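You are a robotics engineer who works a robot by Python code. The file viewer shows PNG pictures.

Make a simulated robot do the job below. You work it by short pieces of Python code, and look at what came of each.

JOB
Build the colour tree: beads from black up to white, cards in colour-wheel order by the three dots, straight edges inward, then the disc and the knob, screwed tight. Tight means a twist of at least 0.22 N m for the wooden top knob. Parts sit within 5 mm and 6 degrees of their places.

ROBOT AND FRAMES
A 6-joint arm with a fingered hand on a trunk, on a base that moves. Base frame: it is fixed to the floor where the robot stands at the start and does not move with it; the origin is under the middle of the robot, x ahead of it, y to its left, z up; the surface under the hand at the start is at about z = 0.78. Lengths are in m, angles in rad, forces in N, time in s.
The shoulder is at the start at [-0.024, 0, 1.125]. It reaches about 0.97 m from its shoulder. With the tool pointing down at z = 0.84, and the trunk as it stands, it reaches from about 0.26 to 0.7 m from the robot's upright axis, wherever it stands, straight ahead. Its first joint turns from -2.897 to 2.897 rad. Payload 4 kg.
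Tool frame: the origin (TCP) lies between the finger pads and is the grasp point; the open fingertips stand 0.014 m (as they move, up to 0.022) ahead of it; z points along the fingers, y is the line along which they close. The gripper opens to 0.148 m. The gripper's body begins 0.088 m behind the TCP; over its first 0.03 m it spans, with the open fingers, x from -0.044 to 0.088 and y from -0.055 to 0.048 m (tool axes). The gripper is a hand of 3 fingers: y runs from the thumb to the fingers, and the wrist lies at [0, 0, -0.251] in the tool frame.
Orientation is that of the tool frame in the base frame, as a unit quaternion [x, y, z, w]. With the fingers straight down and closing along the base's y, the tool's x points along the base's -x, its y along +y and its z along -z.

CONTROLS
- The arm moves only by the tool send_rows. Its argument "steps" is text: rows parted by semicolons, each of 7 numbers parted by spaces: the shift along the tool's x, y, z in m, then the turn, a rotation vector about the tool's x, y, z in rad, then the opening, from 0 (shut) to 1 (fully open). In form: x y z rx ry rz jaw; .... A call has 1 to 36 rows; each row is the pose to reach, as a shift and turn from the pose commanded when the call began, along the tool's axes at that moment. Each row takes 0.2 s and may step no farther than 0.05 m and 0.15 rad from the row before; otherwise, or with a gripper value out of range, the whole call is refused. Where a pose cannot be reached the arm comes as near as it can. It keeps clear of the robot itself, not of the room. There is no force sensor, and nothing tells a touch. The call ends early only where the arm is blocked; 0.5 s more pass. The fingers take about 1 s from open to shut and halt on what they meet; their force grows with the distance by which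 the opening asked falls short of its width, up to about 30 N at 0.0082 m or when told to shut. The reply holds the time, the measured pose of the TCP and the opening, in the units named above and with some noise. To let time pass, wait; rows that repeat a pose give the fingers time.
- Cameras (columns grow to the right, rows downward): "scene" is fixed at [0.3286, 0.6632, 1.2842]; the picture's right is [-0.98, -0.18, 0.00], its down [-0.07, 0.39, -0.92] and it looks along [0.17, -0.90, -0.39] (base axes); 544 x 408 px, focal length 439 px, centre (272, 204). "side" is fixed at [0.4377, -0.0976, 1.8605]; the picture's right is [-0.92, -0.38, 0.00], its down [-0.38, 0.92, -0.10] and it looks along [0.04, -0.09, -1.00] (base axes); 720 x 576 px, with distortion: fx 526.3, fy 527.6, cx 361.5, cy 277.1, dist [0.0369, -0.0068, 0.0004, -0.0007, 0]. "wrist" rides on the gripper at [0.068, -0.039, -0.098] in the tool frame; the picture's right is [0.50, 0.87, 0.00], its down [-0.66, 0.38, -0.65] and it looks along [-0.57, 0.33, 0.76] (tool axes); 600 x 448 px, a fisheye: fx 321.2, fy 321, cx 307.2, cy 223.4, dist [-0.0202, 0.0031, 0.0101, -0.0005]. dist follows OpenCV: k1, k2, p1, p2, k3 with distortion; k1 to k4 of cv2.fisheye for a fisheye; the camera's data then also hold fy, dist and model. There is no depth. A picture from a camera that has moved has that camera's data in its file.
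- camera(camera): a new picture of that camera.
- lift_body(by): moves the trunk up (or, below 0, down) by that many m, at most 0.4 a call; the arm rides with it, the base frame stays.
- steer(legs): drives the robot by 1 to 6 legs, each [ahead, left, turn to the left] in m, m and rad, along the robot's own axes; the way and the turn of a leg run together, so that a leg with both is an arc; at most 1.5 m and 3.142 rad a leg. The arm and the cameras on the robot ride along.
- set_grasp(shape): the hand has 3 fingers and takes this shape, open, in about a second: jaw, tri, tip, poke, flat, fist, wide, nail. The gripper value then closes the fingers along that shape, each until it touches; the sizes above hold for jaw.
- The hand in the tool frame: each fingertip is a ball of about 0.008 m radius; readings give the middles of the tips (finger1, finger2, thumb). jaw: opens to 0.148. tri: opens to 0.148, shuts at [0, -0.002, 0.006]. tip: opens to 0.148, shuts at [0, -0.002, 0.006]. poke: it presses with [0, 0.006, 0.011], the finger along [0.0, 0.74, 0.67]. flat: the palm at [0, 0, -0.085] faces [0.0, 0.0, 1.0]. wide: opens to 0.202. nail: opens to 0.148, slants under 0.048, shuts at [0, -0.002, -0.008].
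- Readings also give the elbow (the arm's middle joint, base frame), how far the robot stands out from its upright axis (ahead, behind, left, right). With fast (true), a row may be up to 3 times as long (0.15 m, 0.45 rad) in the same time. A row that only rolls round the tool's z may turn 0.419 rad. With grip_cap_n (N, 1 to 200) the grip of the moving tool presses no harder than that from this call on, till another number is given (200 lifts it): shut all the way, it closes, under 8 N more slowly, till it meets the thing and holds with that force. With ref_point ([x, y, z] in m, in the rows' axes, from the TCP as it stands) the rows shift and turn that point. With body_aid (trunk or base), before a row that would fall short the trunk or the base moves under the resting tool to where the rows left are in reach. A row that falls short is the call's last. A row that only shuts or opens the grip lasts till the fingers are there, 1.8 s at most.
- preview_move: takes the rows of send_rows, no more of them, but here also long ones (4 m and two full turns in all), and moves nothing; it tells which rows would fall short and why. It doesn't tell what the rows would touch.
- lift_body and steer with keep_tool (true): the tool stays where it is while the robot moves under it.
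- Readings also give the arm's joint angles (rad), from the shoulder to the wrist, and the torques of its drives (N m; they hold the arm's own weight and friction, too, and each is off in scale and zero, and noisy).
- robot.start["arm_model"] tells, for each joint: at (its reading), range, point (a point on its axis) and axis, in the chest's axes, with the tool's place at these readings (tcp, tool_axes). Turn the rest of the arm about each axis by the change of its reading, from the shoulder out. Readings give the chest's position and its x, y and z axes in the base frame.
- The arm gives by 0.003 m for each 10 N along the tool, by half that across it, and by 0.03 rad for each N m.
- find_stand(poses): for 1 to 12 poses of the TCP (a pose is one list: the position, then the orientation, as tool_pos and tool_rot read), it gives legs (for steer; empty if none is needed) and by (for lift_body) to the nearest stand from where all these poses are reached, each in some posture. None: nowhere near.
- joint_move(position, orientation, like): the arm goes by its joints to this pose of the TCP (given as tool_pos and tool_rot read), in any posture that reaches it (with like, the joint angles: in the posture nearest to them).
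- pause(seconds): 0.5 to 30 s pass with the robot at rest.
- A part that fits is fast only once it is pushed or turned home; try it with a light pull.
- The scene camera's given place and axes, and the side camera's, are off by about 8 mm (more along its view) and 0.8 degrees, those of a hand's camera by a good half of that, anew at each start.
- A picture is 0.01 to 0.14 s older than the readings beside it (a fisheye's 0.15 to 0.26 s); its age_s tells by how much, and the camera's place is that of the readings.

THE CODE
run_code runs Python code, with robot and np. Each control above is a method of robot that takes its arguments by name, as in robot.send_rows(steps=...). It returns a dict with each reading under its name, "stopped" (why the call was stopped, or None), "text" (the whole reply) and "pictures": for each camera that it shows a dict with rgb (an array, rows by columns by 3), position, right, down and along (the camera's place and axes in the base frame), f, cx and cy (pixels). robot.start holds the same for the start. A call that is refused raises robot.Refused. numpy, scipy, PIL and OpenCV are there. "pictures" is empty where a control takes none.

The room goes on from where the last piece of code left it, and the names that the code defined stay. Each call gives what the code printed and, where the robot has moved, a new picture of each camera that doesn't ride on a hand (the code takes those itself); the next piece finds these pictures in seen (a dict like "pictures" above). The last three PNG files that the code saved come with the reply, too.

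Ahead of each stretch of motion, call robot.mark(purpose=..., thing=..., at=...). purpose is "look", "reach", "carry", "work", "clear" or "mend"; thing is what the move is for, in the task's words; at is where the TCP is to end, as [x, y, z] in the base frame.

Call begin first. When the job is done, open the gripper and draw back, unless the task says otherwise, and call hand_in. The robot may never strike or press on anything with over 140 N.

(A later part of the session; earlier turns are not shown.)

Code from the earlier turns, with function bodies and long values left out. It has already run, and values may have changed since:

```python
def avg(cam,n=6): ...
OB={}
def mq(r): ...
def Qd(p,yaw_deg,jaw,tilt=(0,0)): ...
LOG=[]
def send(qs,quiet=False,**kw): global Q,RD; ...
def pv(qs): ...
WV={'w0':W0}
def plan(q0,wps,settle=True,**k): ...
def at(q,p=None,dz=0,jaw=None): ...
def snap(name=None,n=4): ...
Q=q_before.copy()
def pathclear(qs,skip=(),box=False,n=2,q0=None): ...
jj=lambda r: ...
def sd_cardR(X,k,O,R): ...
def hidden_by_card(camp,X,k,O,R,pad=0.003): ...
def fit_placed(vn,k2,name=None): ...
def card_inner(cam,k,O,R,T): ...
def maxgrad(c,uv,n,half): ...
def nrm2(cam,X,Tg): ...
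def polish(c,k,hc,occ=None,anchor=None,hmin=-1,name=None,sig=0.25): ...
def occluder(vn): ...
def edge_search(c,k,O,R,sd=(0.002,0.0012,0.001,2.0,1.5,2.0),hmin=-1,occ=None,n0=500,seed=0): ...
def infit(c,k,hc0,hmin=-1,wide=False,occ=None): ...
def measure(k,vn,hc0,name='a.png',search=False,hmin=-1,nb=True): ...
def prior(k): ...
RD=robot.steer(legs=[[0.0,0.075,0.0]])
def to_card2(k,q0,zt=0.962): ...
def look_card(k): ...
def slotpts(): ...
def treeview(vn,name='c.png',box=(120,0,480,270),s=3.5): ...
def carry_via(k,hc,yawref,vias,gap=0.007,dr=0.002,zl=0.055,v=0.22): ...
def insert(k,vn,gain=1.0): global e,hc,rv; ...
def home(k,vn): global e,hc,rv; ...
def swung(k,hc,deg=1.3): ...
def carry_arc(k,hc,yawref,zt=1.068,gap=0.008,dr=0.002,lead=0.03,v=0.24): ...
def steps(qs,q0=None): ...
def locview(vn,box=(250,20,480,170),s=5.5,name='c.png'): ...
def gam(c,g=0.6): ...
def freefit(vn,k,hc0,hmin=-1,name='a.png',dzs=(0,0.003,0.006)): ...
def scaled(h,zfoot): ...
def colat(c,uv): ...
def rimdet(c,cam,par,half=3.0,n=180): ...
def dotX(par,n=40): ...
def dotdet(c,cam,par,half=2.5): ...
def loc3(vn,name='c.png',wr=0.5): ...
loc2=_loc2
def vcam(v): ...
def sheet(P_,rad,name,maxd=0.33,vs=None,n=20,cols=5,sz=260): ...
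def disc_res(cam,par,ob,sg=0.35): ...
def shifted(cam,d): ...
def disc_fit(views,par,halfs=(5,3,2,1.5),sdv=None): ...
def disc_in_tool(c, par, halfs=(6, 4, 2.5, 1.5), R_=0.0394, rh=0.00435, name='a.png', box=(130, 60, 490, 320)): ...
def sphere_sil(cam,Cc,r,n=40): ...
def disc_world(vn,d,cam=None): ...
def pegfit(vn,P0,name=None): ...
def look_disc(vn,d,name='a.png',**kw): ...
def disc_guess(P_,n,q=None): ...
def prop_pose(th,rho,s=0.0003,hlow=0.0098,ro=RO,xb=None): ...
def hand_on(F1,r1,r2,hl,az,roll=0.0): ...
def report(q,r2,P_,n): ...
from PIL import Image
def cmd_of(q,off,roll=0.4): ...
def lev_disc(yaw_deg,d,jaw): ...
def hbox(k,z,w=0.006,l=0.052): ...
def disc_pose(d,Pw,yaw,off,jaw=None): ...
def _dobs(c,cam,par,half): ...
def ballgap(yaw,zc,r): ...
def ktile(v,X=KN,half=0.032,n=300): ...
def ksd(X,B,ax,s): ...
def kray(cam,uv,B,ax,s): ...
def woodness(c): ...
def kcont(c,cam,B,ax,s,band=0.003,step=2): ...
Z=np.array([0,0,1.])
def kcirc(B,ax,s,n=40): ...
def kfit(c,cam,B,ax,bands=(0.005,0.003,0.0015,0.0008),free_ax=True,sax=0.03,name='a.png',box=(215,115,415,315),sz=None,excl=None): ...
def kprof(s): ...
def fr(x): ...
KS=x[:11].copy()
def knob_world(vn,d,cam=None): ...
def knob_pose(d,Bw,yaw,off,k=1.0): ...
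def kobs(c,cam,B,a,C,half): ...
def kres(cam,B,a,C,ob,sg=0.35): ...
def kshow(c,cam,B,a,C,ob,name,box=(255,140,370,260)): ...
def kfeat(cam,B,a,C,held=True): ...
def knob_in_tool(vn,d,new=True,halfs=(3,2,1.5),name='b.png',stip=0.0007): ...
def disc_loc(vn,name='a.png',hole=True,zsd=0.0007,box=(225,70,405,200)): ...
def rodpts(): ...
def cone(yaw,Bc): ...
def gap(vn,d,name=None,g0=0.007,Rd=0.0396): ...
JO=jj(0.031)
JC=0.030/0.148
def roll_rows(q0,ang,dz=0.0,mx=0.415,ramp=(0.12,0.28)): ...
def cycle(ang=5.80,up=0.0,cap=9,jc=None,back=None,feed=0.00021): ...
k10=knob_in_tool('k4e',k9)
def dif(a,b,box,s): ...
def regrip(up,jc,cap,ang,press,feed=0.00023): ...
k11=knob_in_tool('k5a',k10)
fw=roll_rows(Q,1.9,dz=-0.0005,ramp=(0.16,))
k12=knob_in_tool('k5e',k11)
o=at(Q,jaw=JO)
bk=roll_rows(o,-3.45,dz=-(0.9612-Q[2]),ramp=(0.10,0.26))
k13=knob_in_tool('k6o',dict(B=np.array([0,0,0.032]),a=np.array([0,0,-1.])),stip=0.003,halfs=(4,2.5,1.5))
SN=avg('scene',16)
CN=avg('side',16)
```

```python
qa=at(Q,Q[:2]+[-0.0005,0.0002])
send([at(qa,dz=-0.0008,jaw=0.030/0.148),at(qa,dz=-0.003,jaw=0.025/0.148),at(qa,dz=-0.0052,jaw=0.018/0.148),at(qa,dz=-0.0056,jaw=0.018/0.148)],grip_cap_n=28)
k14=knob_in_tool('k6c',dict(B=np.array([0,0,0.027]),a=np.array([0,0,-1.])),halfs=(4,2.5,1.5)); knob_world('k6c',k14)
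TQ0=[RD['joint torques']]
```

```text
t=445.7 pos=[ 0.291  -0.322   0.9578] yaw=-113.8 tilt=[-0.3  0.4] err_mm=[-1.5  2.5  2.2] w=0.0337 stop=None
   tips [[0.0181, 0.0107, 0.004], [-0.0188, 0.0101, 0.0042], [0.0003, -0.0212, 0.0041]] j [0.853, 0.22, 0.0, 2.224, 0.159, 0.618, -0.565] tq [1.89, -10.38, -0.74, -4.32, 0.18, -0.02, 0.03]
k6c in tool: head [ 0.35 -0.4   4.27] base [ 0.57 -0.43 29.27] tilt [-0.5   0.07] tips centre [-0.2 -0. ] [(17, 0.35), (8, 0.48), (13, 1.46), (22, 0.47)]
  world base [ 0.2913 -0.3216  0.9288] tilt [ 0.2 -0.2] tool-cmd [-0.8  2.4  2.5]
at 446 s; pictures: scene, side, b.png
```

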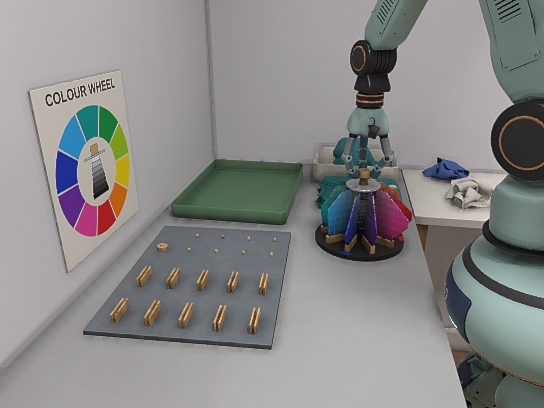

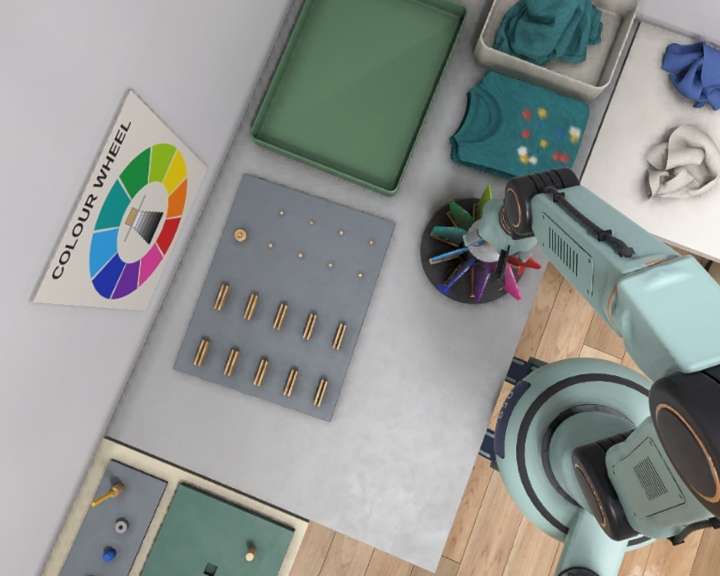

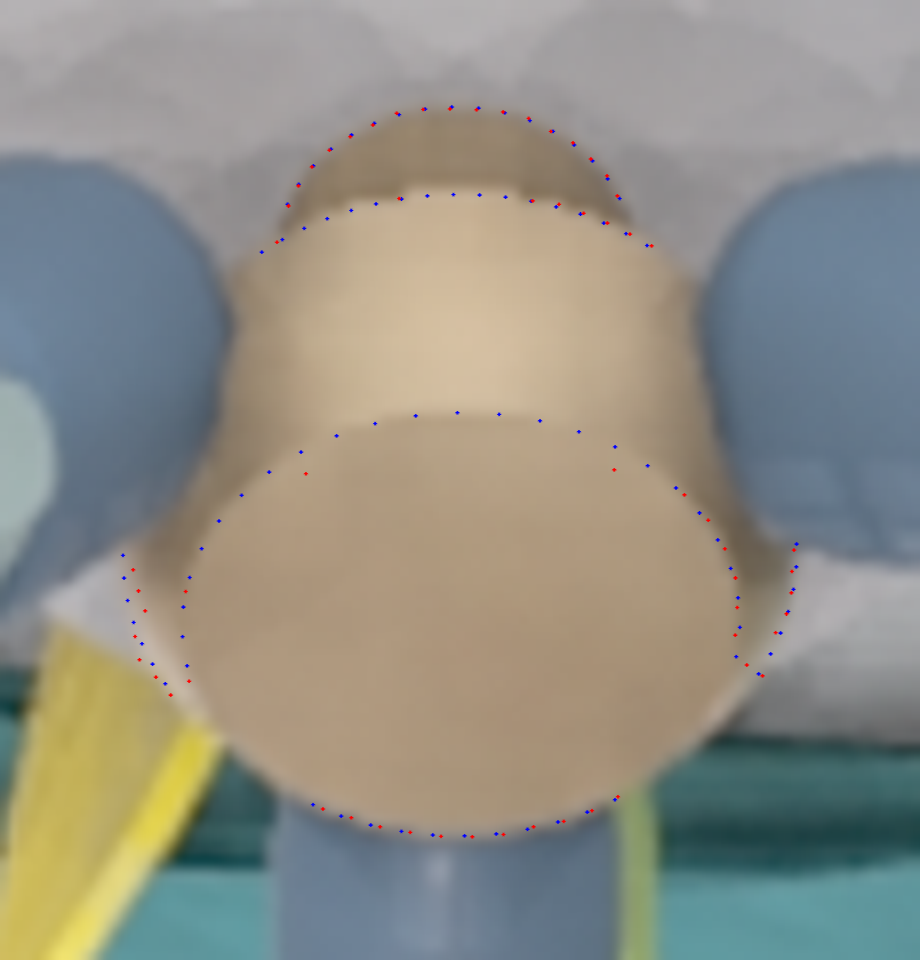

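```python
t7=np.array([L[1]['joint torques'][6] for L in LOG if 'joint torques' in L[1]]); print('idle j7',np.median(t7),t7[-60:].mean().round(3),1.48*np.median(np.abs(t7-np.median(t7))))
TL=[]
def turn(ang,dz=0.0,n=None):
    n=n or max(2,int(np.ceil(ang/0.075))); f=np.arange(1,n+1)/n; f=np.r_[f[:-1],1-0.15/n,1]
    qs=np.array([np.r_[Q[:2],Q[2]-dz*t,Q[3]-ang*t,Q[4:]] for t in f]); send(qs); TL.append((np.degrees(Q[3]),RD['joint torques'][6],np.degrees(mq(RD)[3]-Q[3])))
    t=np.array(RD['fingertips']); print('   finger twist',((np.degrees(np.arctan2(t[:,1],t[:,0]))-[30,150,-90])).round(1),'yaw lag',round(TL[-1][2],2))
turn(0.30,dz=0.0015)
for _ in range(6): robot.camera(camera='wrist')
snap('k6t1',n=6)
Image.fromarray(np.hstack([np.array(Image.fromarray(gam(WV[s])).crop((170,0,450,320)).resize((840,960),Image.BICUBIC)) for s in ('k6c','k6t1')])).save('c.png')
SN2=avg('scene',16); CN2=avg('side',16); Image.fromarray(np.hstack([dif(SN,SN2,(305,160,425,270),7),dif(CN,CN2,(410,190,530,300),7)])).save('a.png')
```

```text
idle j7 0.07 0.074 0.04440000000000001
t=447.2 pos=[ 0.2926 -0.3222  0.9584] yaw=-129.8 tilt=[-0.3 -0.1] err_mm=[0.1 2.3 4.3] w=0.0338 stop=None
   tips [[0.0211, 0.0068, 0.0037], [-0.016, 0.0132, 0.0042], [0.0003, -0.0212, 0.0041]] j [0.859, 0.22, 0.0, 2.229, 0.175, 0.609, -0.302] tq [0.82, -8.07, -1.05, -2.08, 0.66, 0.81, 0.24]
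   finger twist [-12.1  -9.5   0.8] yaw lag 0.47
at 447 s; pictures: scene, side, c.png, a.png
```

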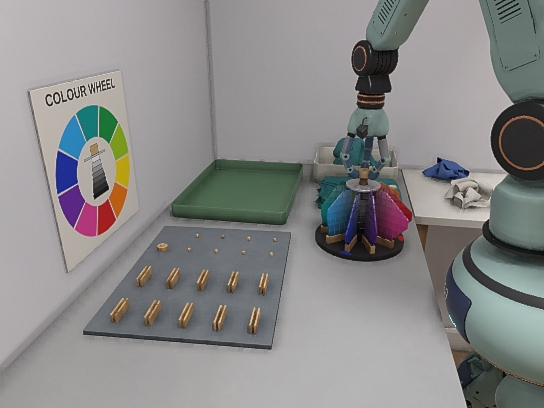

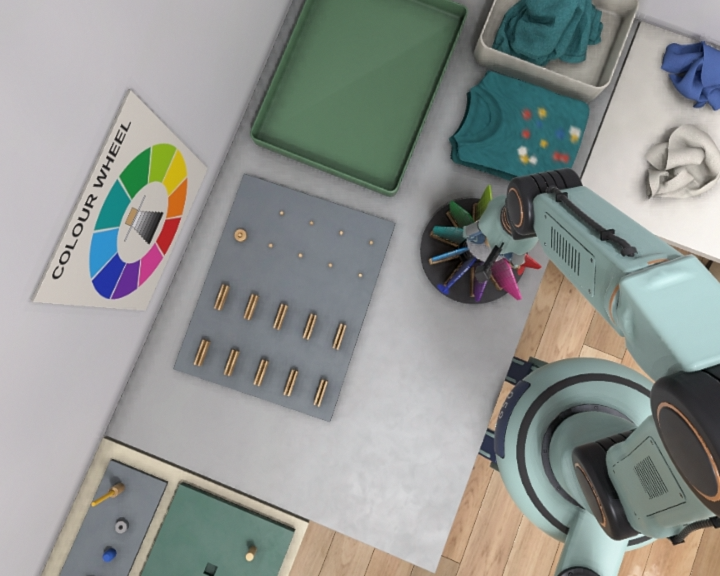

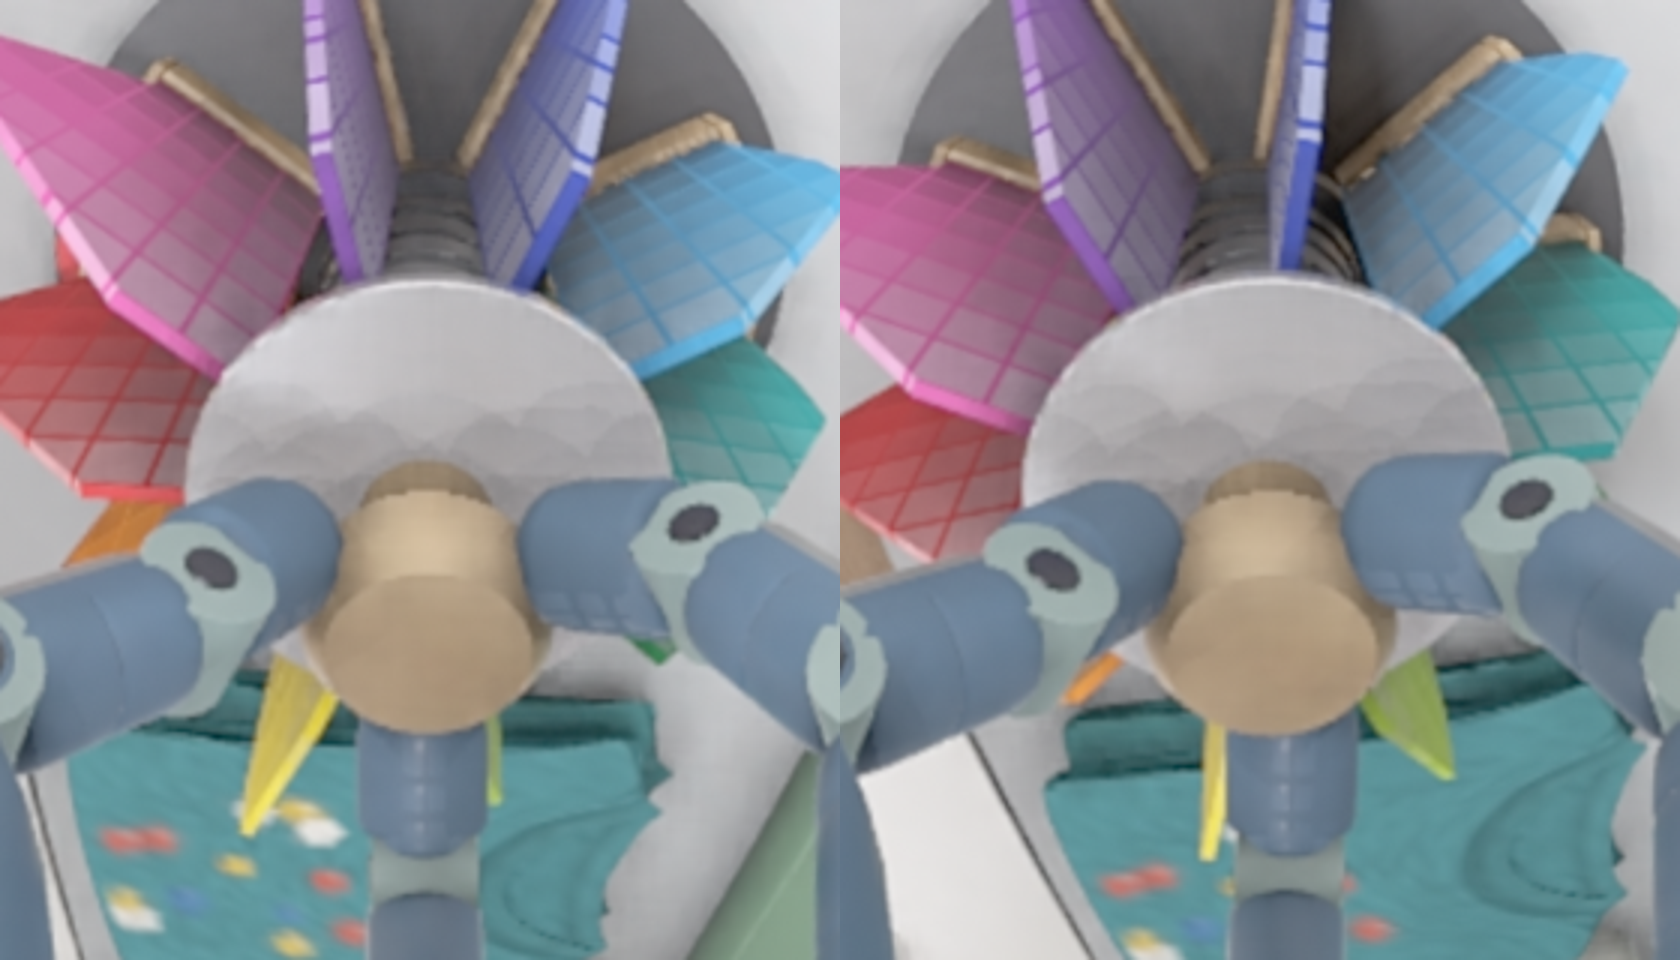

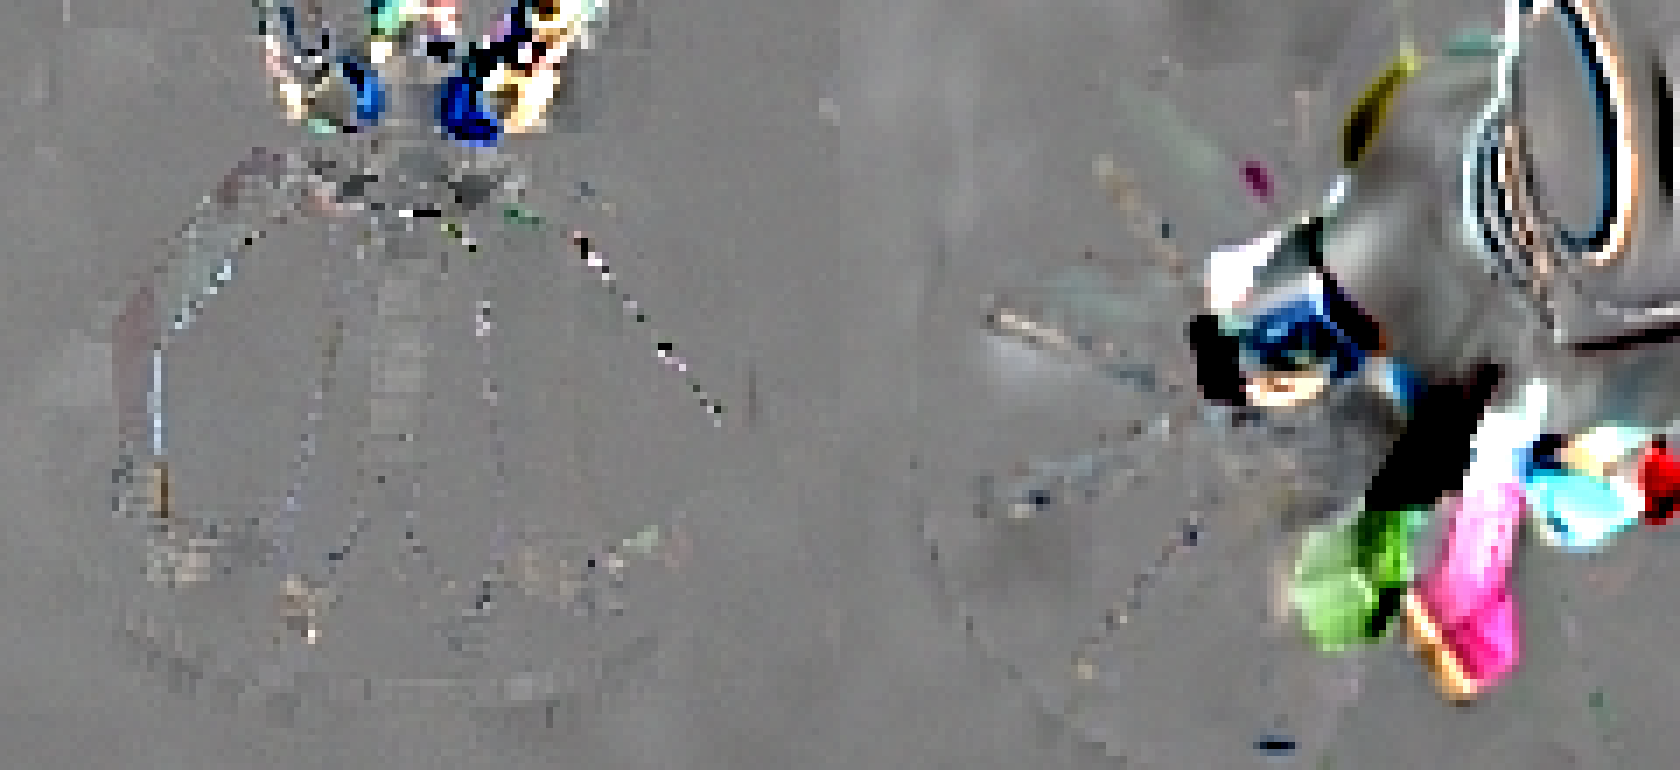

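```python
turn(0.25)
def chk(name):
    global SN2,CN2
    for _ in range(6): robot.camera(camera='wrist')
    snap(name,n=6); ks=[k for k in WV if k.startswith('k6') or k.startswith('k7')][-2:]
    Image.fromarray(np.hstack([np.array(Image.fromarray(gam(WV[s])).crop((200,120,420,300)).resize((880,720),Image.BICUBIC)) for s in ks])).save('c.png')
    SN2=avg('scene',16); CN2=avg('side',16); Image.fromarray(np.hstack([dif(SN,SN2,(305,160,425,270),7),dif(CN,CN2,(410,190,530,300),7)])).save('a.png')
chk('k6t2')
```

```text
t=448.6 pos=[ 0.2926 -0.3218  0.9584] yaw=-144.0 tilt=[-0.3  0.1] err_mm=[0.1 2.7 4.3] w=0.0341 stop=None
   tips [[0.0197, 0.0091, 0.0034], [-0.0174, 0.0119, 0.0038], [0.0003, -0.0212, 0.0041]] j [0.857, 0.22, 0.0, 2.227, 0.166, 0.613, -0.045] tq [2.2, -10.03, -1.14, -2.53, 0.52, 0.62, 0.44]
   finger twist [-5.2 -4.4  0.8] yaw lag 0.64
at 449 s; pictures: scene, side, c.png, a.png
```

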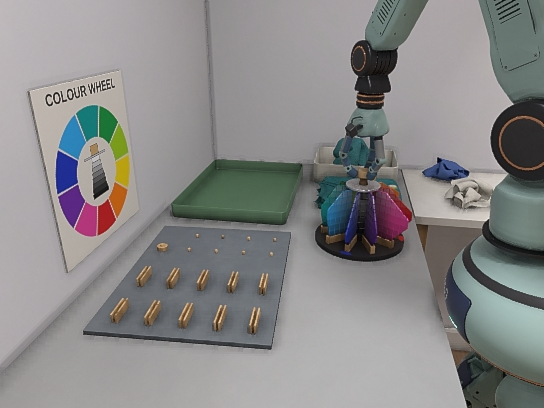

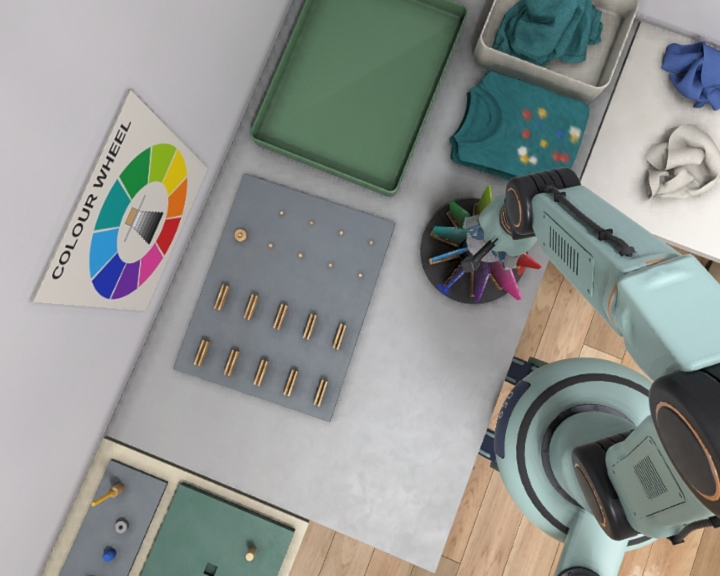

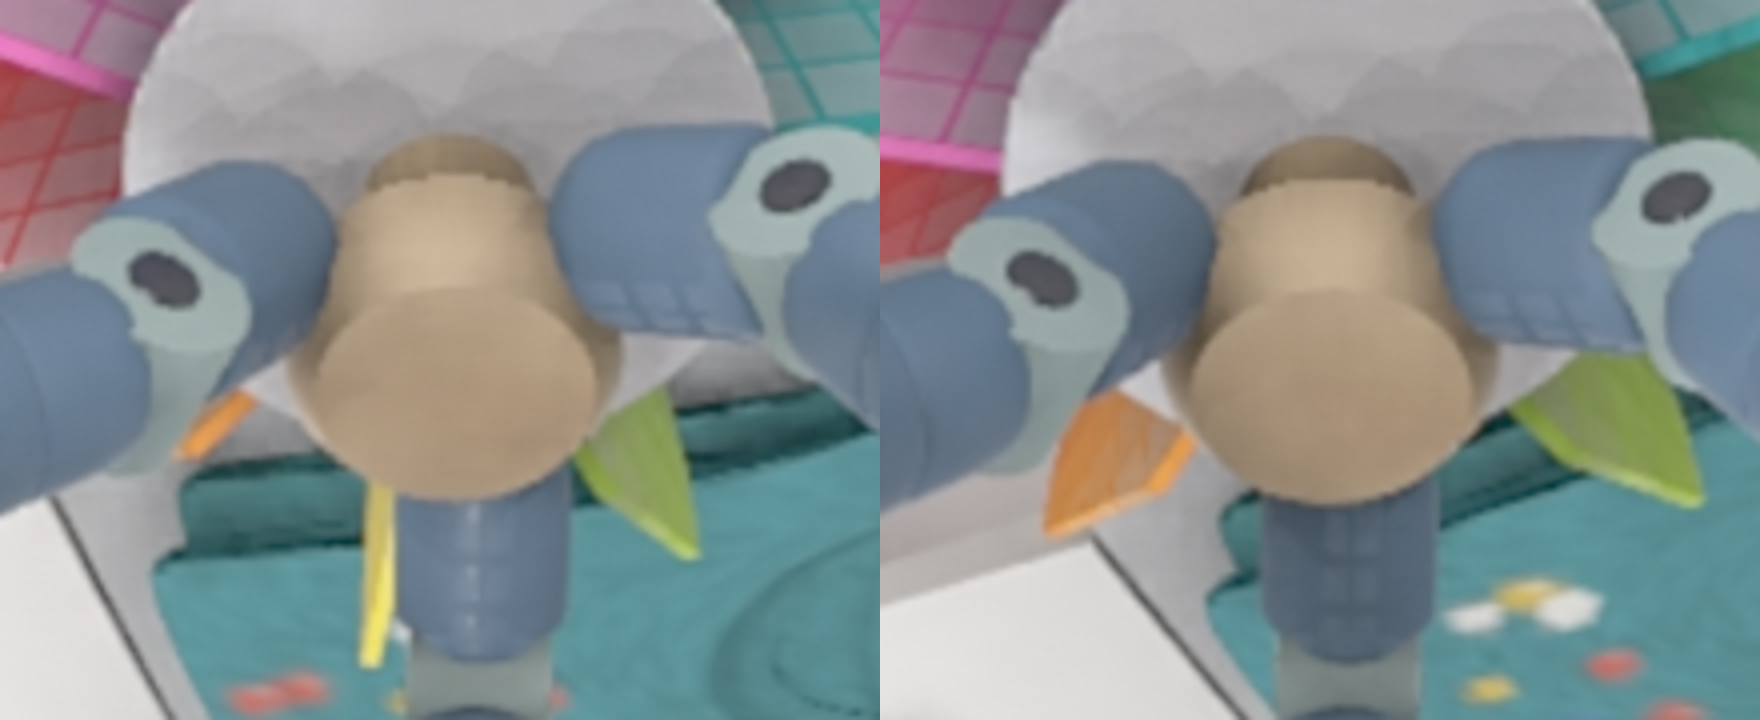

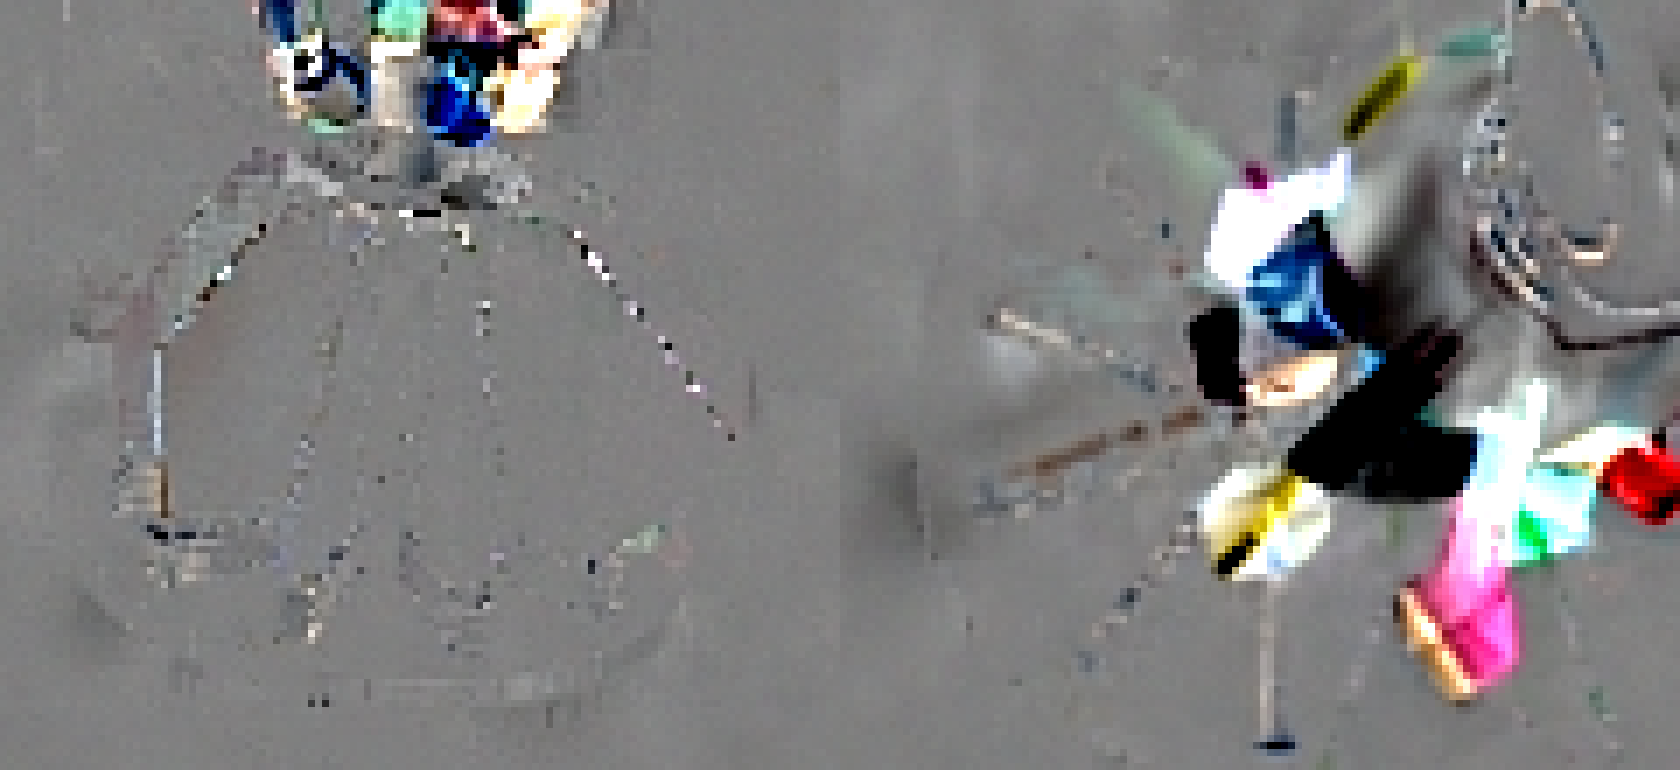

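```python
turn(0.15)
for _ in range(2):
    RD=robot.pause(seconds=0.5); print(RD['joint torques'],round(np.degrees(mq(RD)[3]-Q[3]),2),RD['fingertips'],RD['grip_width'])
chk('k6t3')
```

```text
t=449.4 pos=[ 0.2917 -0.3219  0.9569] yaw=-152.3 tilt=[-0.1 -0. ] err_mm=[-0.8  2.6  2.8] w=0.0346 stop=None
   tips [[0.0183, 0.0108, 0.0032], [-0.0182, 0.0107, 0.004], [-0.0003, -0.0213, 0.0042]] j [0.857, 0.222, 0.0, 2.227, 0.173, 0.611, 0.093] tq [0.79, -9.75, -1.1, -4.01, 0.83, 0.06, 0.51]
   finger twist [ 0.5 -0.5 -0.8] yaw lag 0.89
[2.03, -10.1, -0.83, -4.28, 0.67, 0.03, 0.59] 0.89 [[0.0183, 0.0108, 0.0032], [-0.0182, 0.0107, 0.004], [-0.0003, -0.0213, 0.0042]] 0.0346
[1.61, -10.06, -1.01, -4.24, 0.7, -0.03, 0.61] 0.89 [[0.0183, 0.0108, 0.0032], [-0.0182, 0.0107, 0.004], [-0.0003, -0.0213, 0.0042]] 0.0346
at 450 s; pictures: scene, side, c.png, a.png
```

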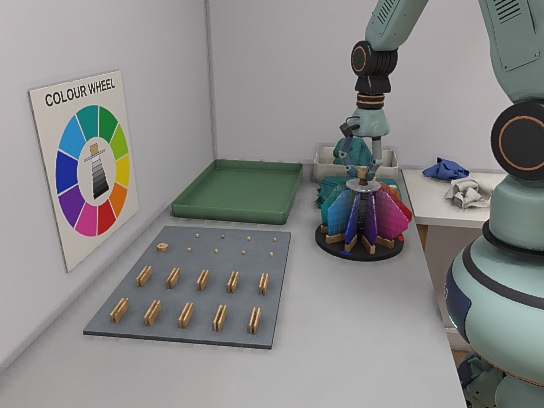

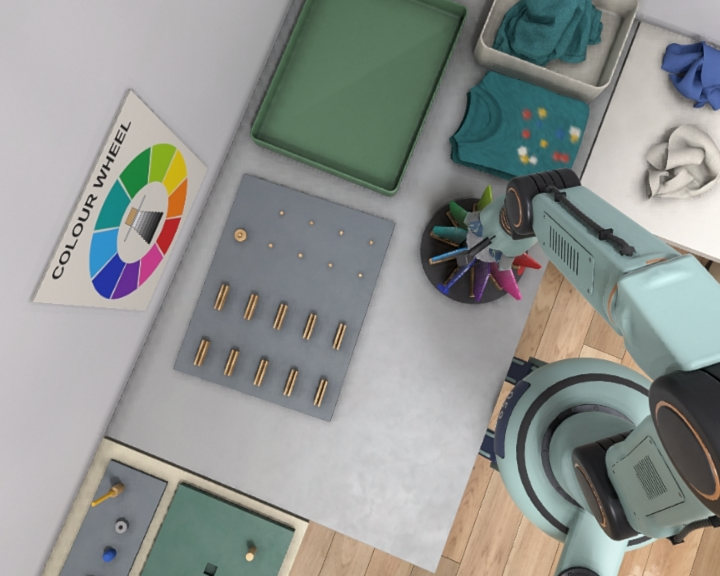

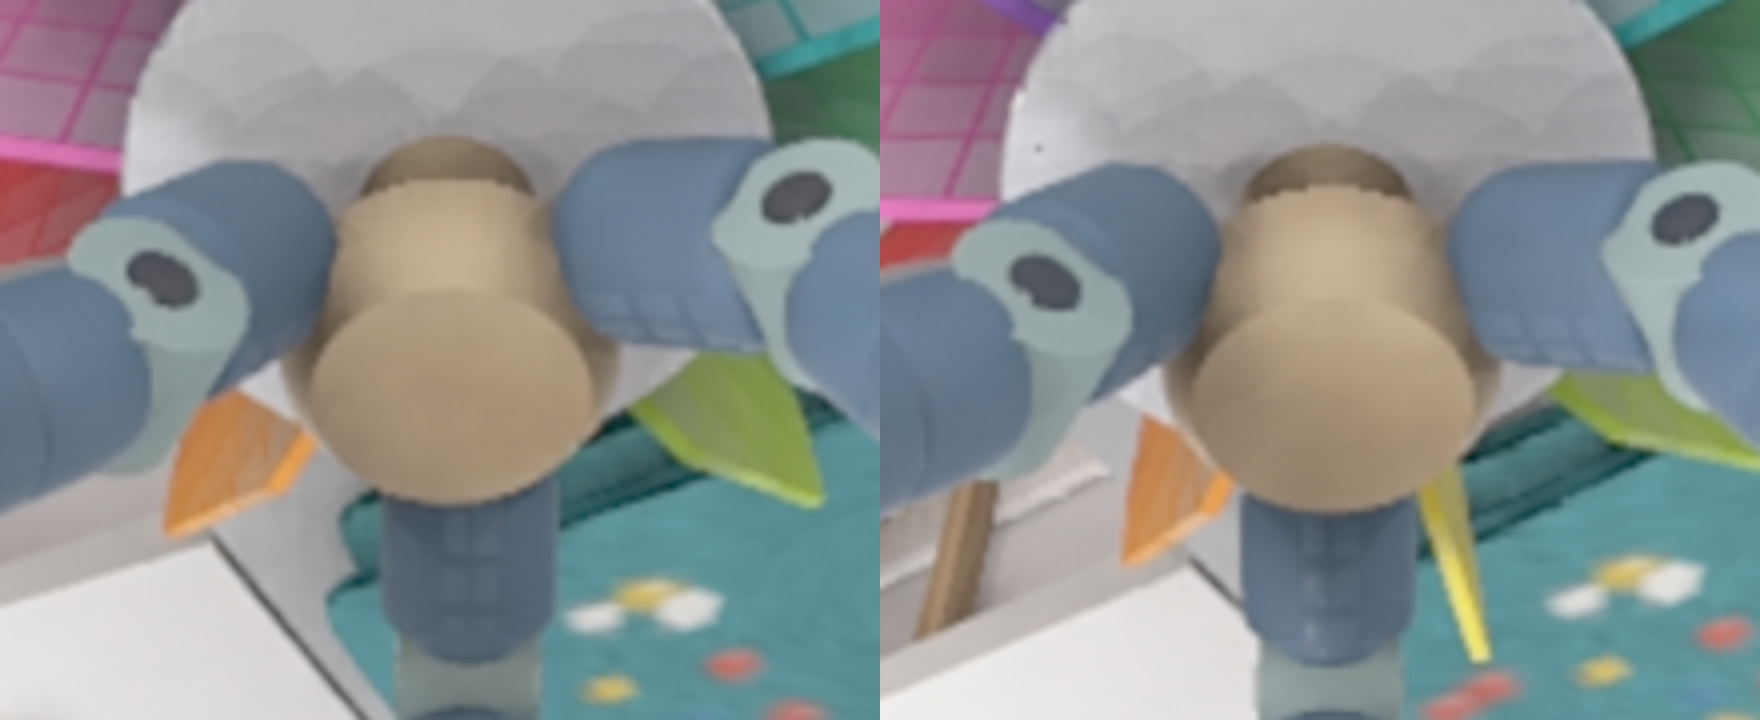

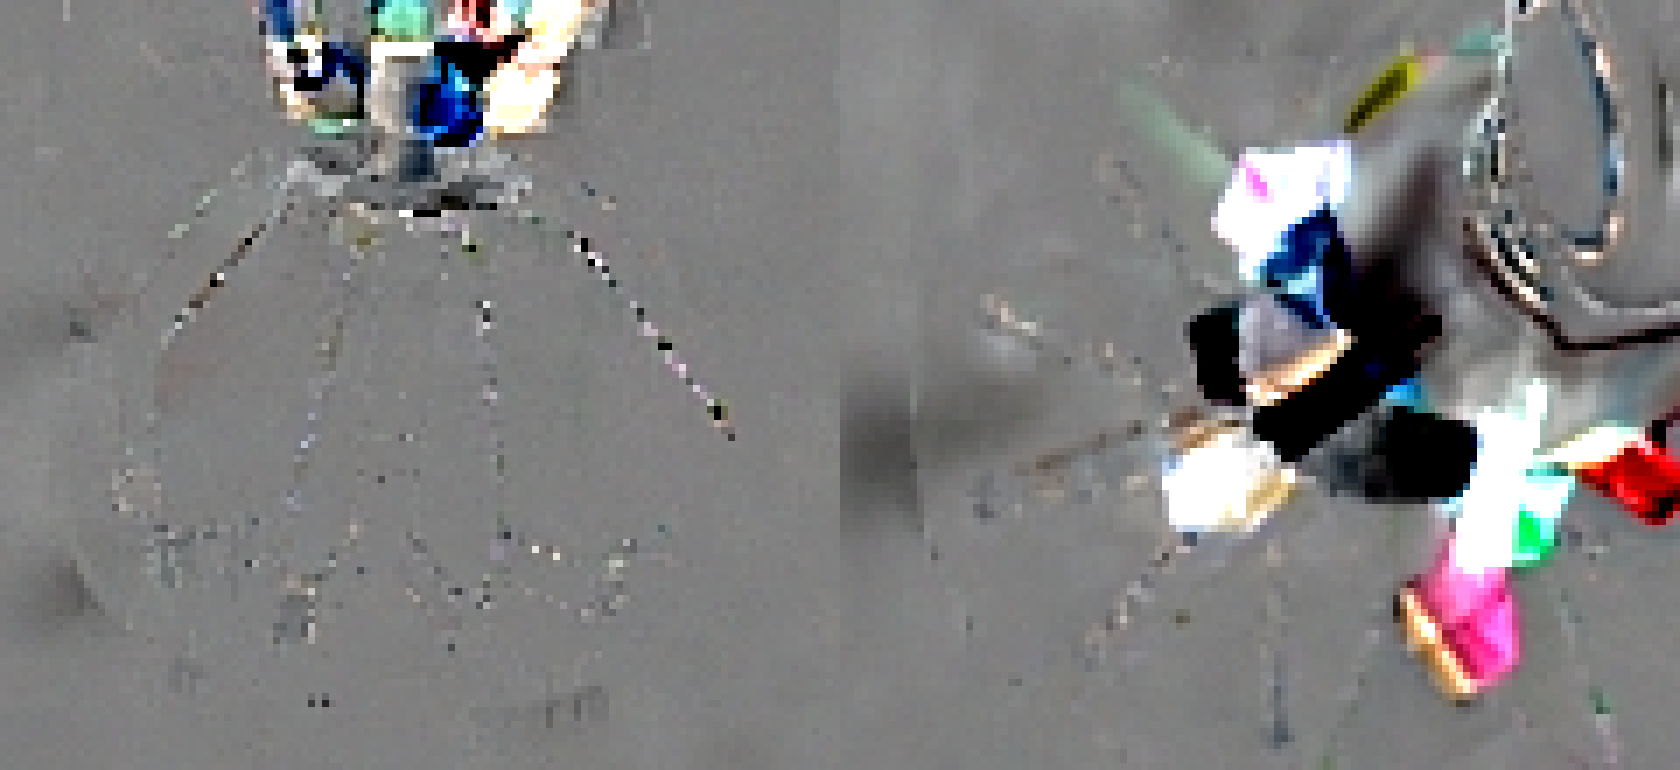

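```python
robot.mark(purpose='clear',thing='knob',at=[0.42,-0.15,1.03])
o=at(Q,jaw=jj(0.036))
q1=at(o,dz=0.07,jaw=0.62); q2=Qd([0.42,-0.15,1.035],np.degrees(Q[3]),1.0)
qs=np.vstack([o,plan(o,[q1,q2],vs=[0.14,0.2],blend=0.03,settle=False)])
KB=np.array([0.2924,-0.3226,0.927]); OB['knob']=lambda X:ksd(X,KB,Z,KS)
print(len(qs),steps(qs),pv(qs),pathclear(qs[1:],q0=o))
send(qs)
SF=avg('scene',16); CF=avg('side',16)
Image.fromarray(gam(SF)).crop((300,150,430,270)).resize((1170,1080),Image.BICUBIC).save('a.png')
Image.fromarray(gam(CF)).crop((410,175,550,315)).resize((1120,1120),Image.BICUBIC).save('b.png')
for _ in range(6): robot.camera(camera='wrist')
c=snap('fin',n=6); Image.fromarray(gam(c)).resize((1350,1008),Image.BICUBIC).save('c.png')
```

```text
11 (np.float64(0.03708851461254447), np.float64(0.0008730881630282922)) every row is in reach [(7.5, 'knob', 'th'), (13.5, 'disc', 'f2'), (72.3, 'rod', 'f2'), (99.6, 'T_sky', 'f2')]
t=453.9 pos=[ 0.4196 -0.1458  1.0336] yaw=-153.3 tilt=[-0.4  0.3] err_mm=[-0.4  4.2 -1.4] w=0.1481 stop=None
   tips [[0.0704, 0.0412, 0.0064], [-0.0705, 0.0408, 0.0063], [-0.0008, -0.0824, 0.0058]] j [0.278, 0.075, 0.0, 2.093, 0.035, 0.85, 0.806] tq [0.9, -11.78, -0.82, -7.07, 0.28, -0.05, 0.01]
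at 454 s; pictures: scene, side, a.png, b.png, c.png
```

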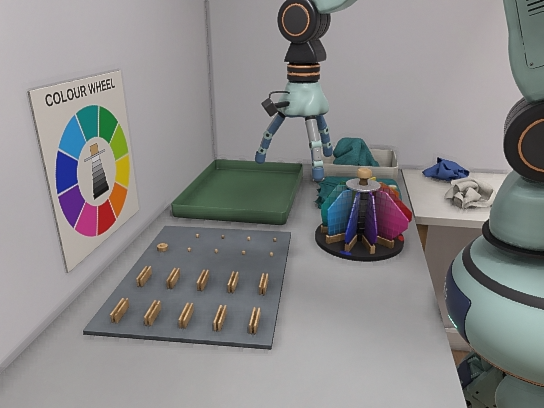

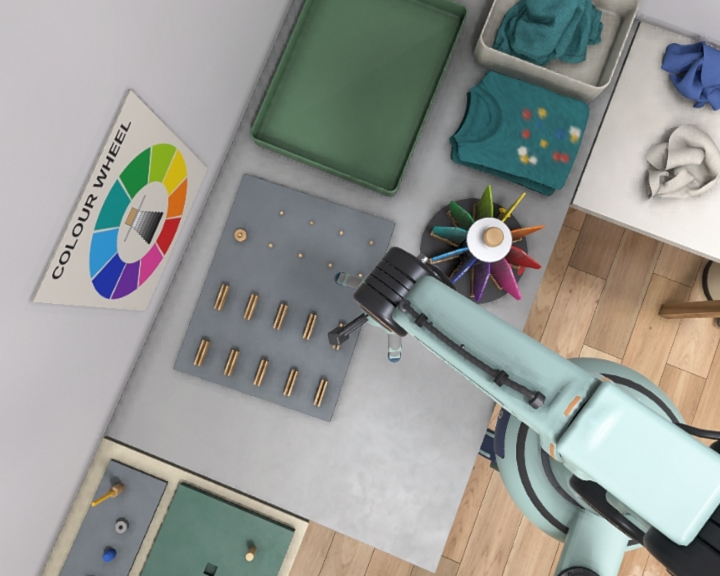

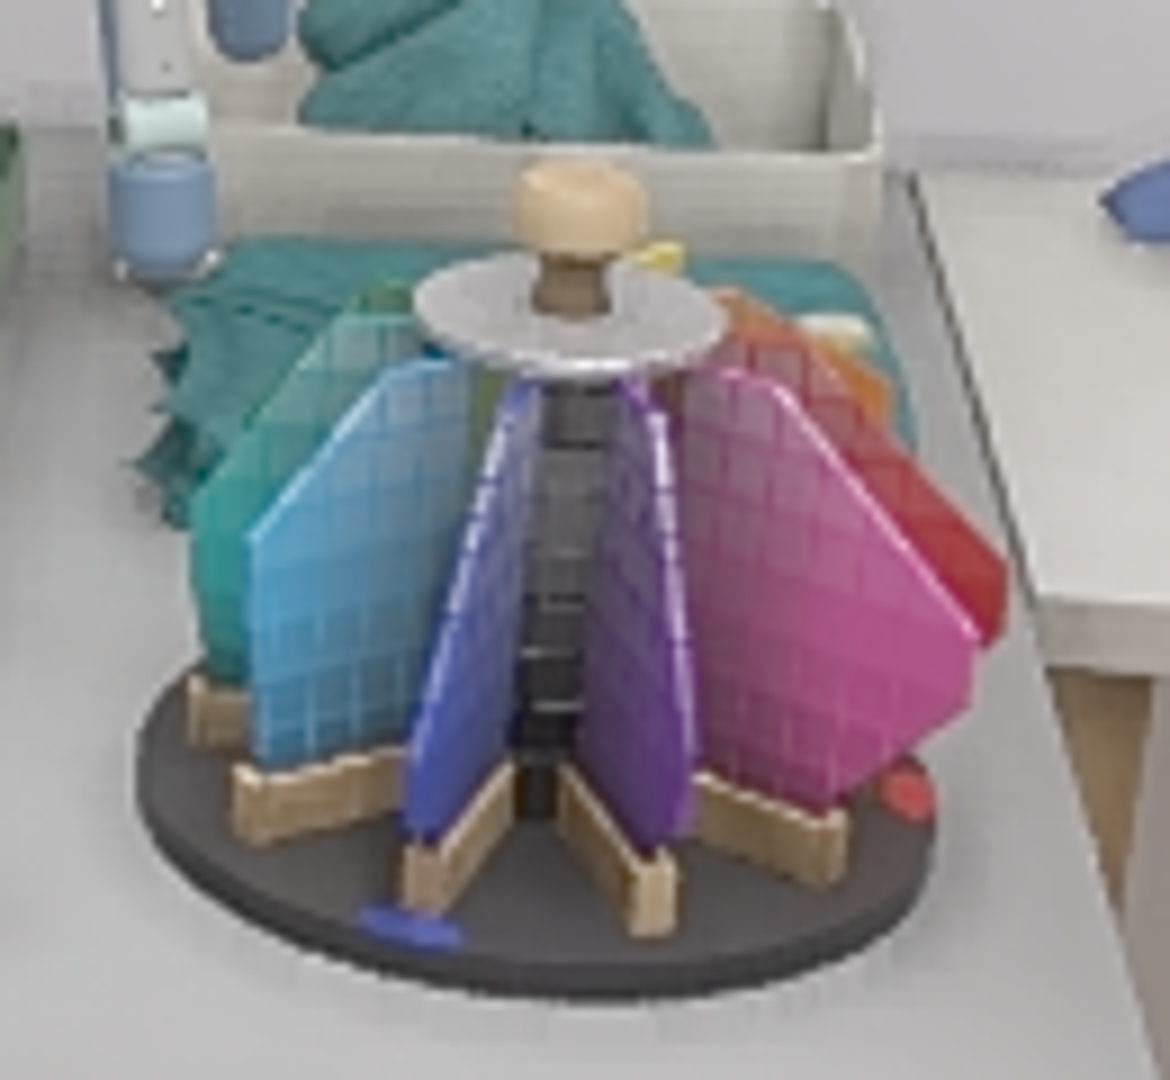

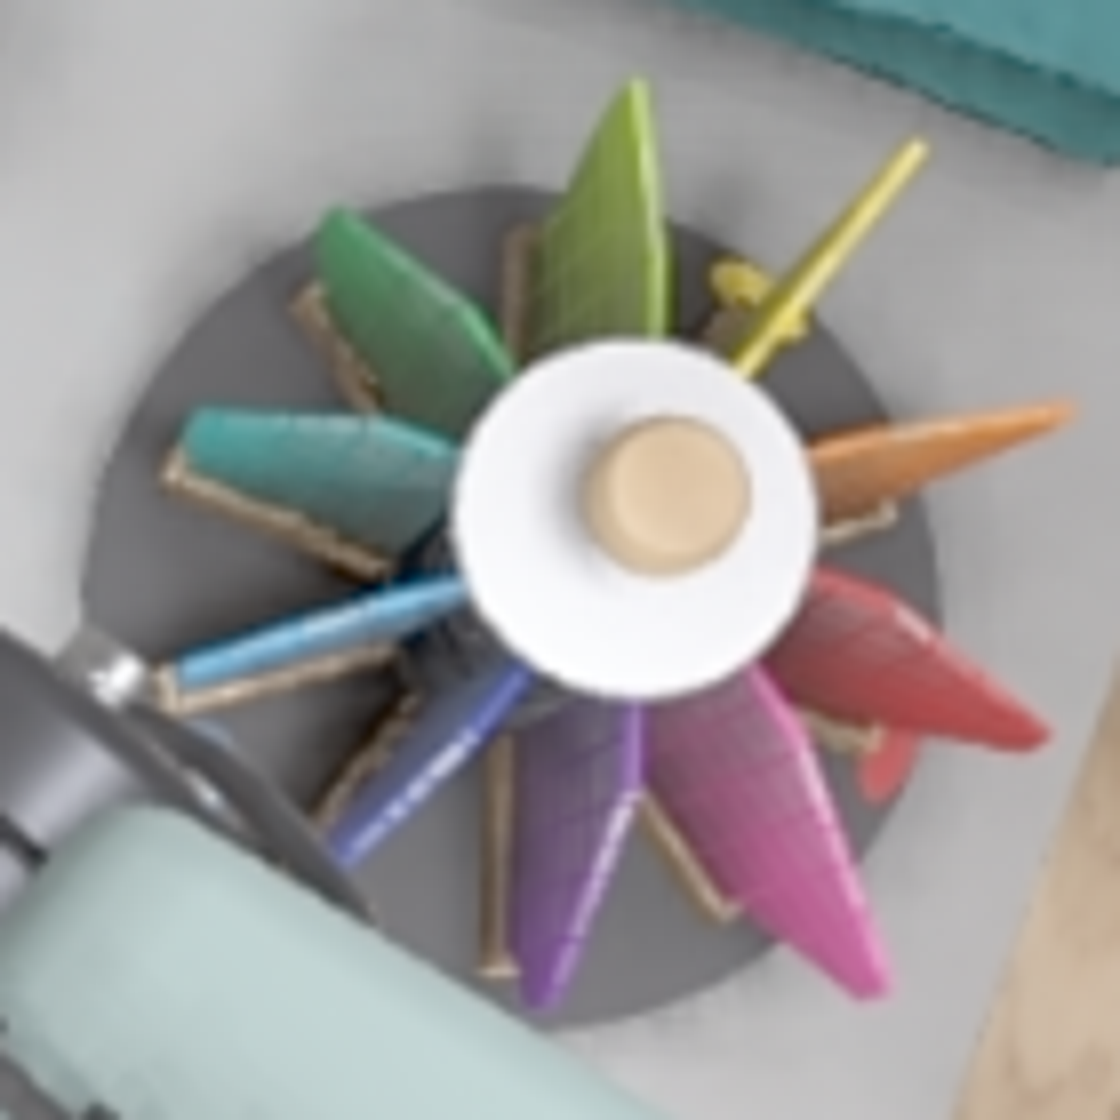

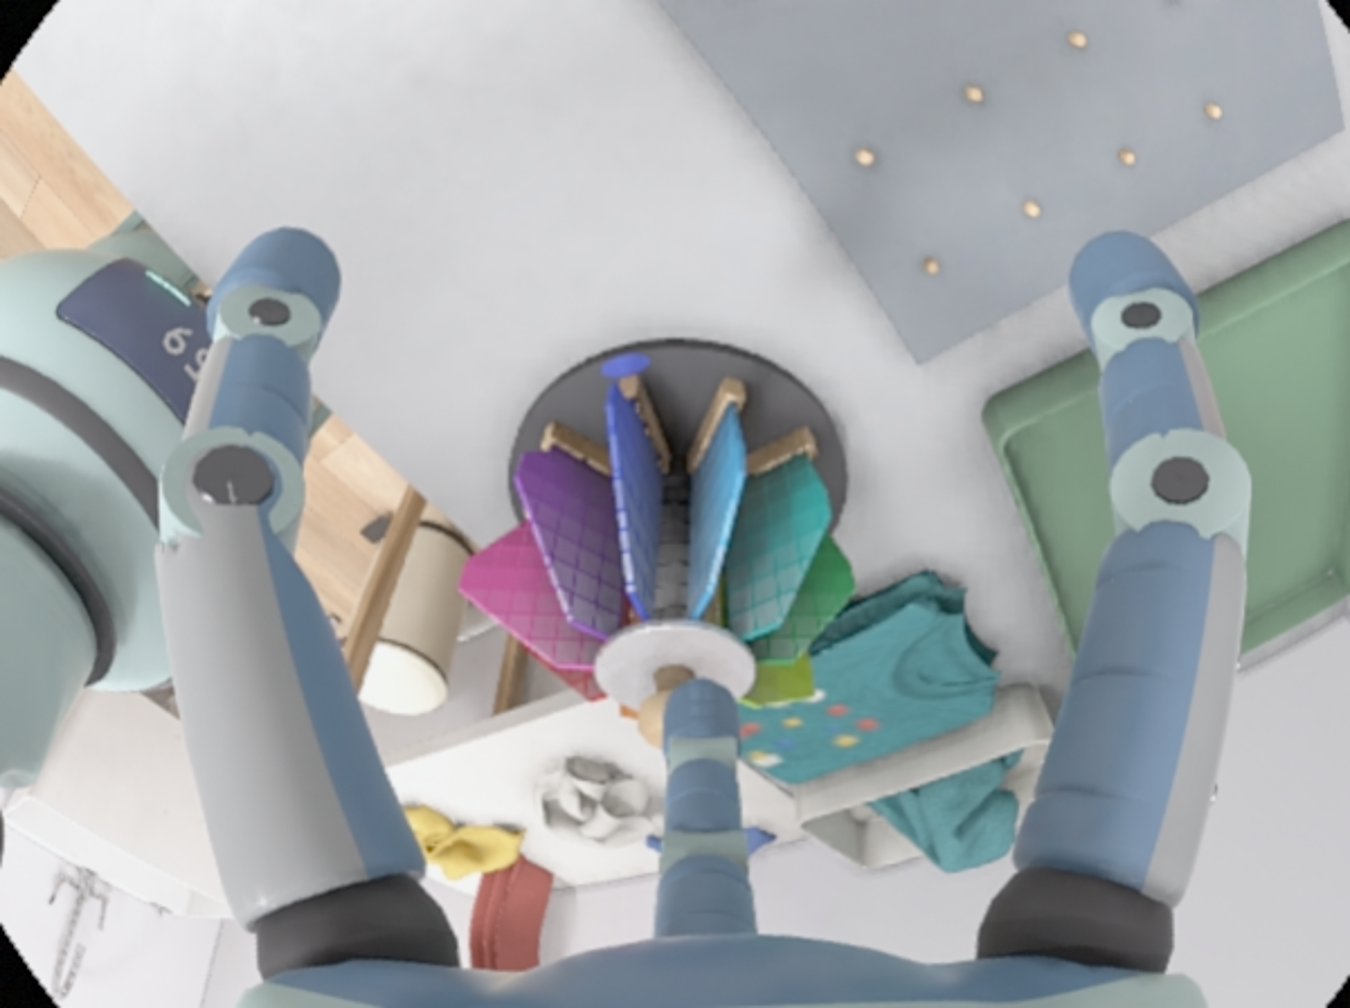

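```python
try:
    cam=loc2('fin'); 
    for k in ('teal','sky','blue','purple','pink','green'): fit_placed('fin',k)
except Exception as e: print(e)
s0=robot.start['pictures']
Image.fromarray(np.hstack([s0['side']['rgb'],CF['rgb']])).save('a.png')
Image.fromarray(np.hstack([s0['scene']['rgb'],SF['rgb']])).resize((1632,612),Image.BICUBIC).save('b.png')
Image.fromarray(gam(CF)).crop((70,130,210,300)).resize((840,1020),Image.BICUBIC).save('c.png')
```

```text
loc fin [16, 0] 0.7 [-0.63 -0.71  0.35 -2.56  2.08 -0.12]
teal in slot: shift [-0.5 -0.3  2. ] rot [-0.87  0.04  0.02] 0.19 (62, 99, 0)
sky in slot: shift [-1.5  0.4  1.9] rot [-1.99 -0.04 -0.31] 0.19 (82, 77, 0)
blue in slot: shift [0.7 0.6 1.6] rot [-1.08 -0.02  0.22] 0.32 (81, 87, 0)
purple in slot: shift [1.1 0.2 1.5] rot [-1.12 -0.01  0.  ] 0.18 (50, 90, 0)
pink in slot: shift [1.7 0.1 2.4] rot [-0.85  0.03  0.09] 0.18 (55, 63, 0)
green in slot: shift [-0.8 -0.1  0.9] rot [-1.27  0.01 -0.05] 0.3 (18, 49, 0)
at 454 s; pictures: a.png, b.png, c.png
```

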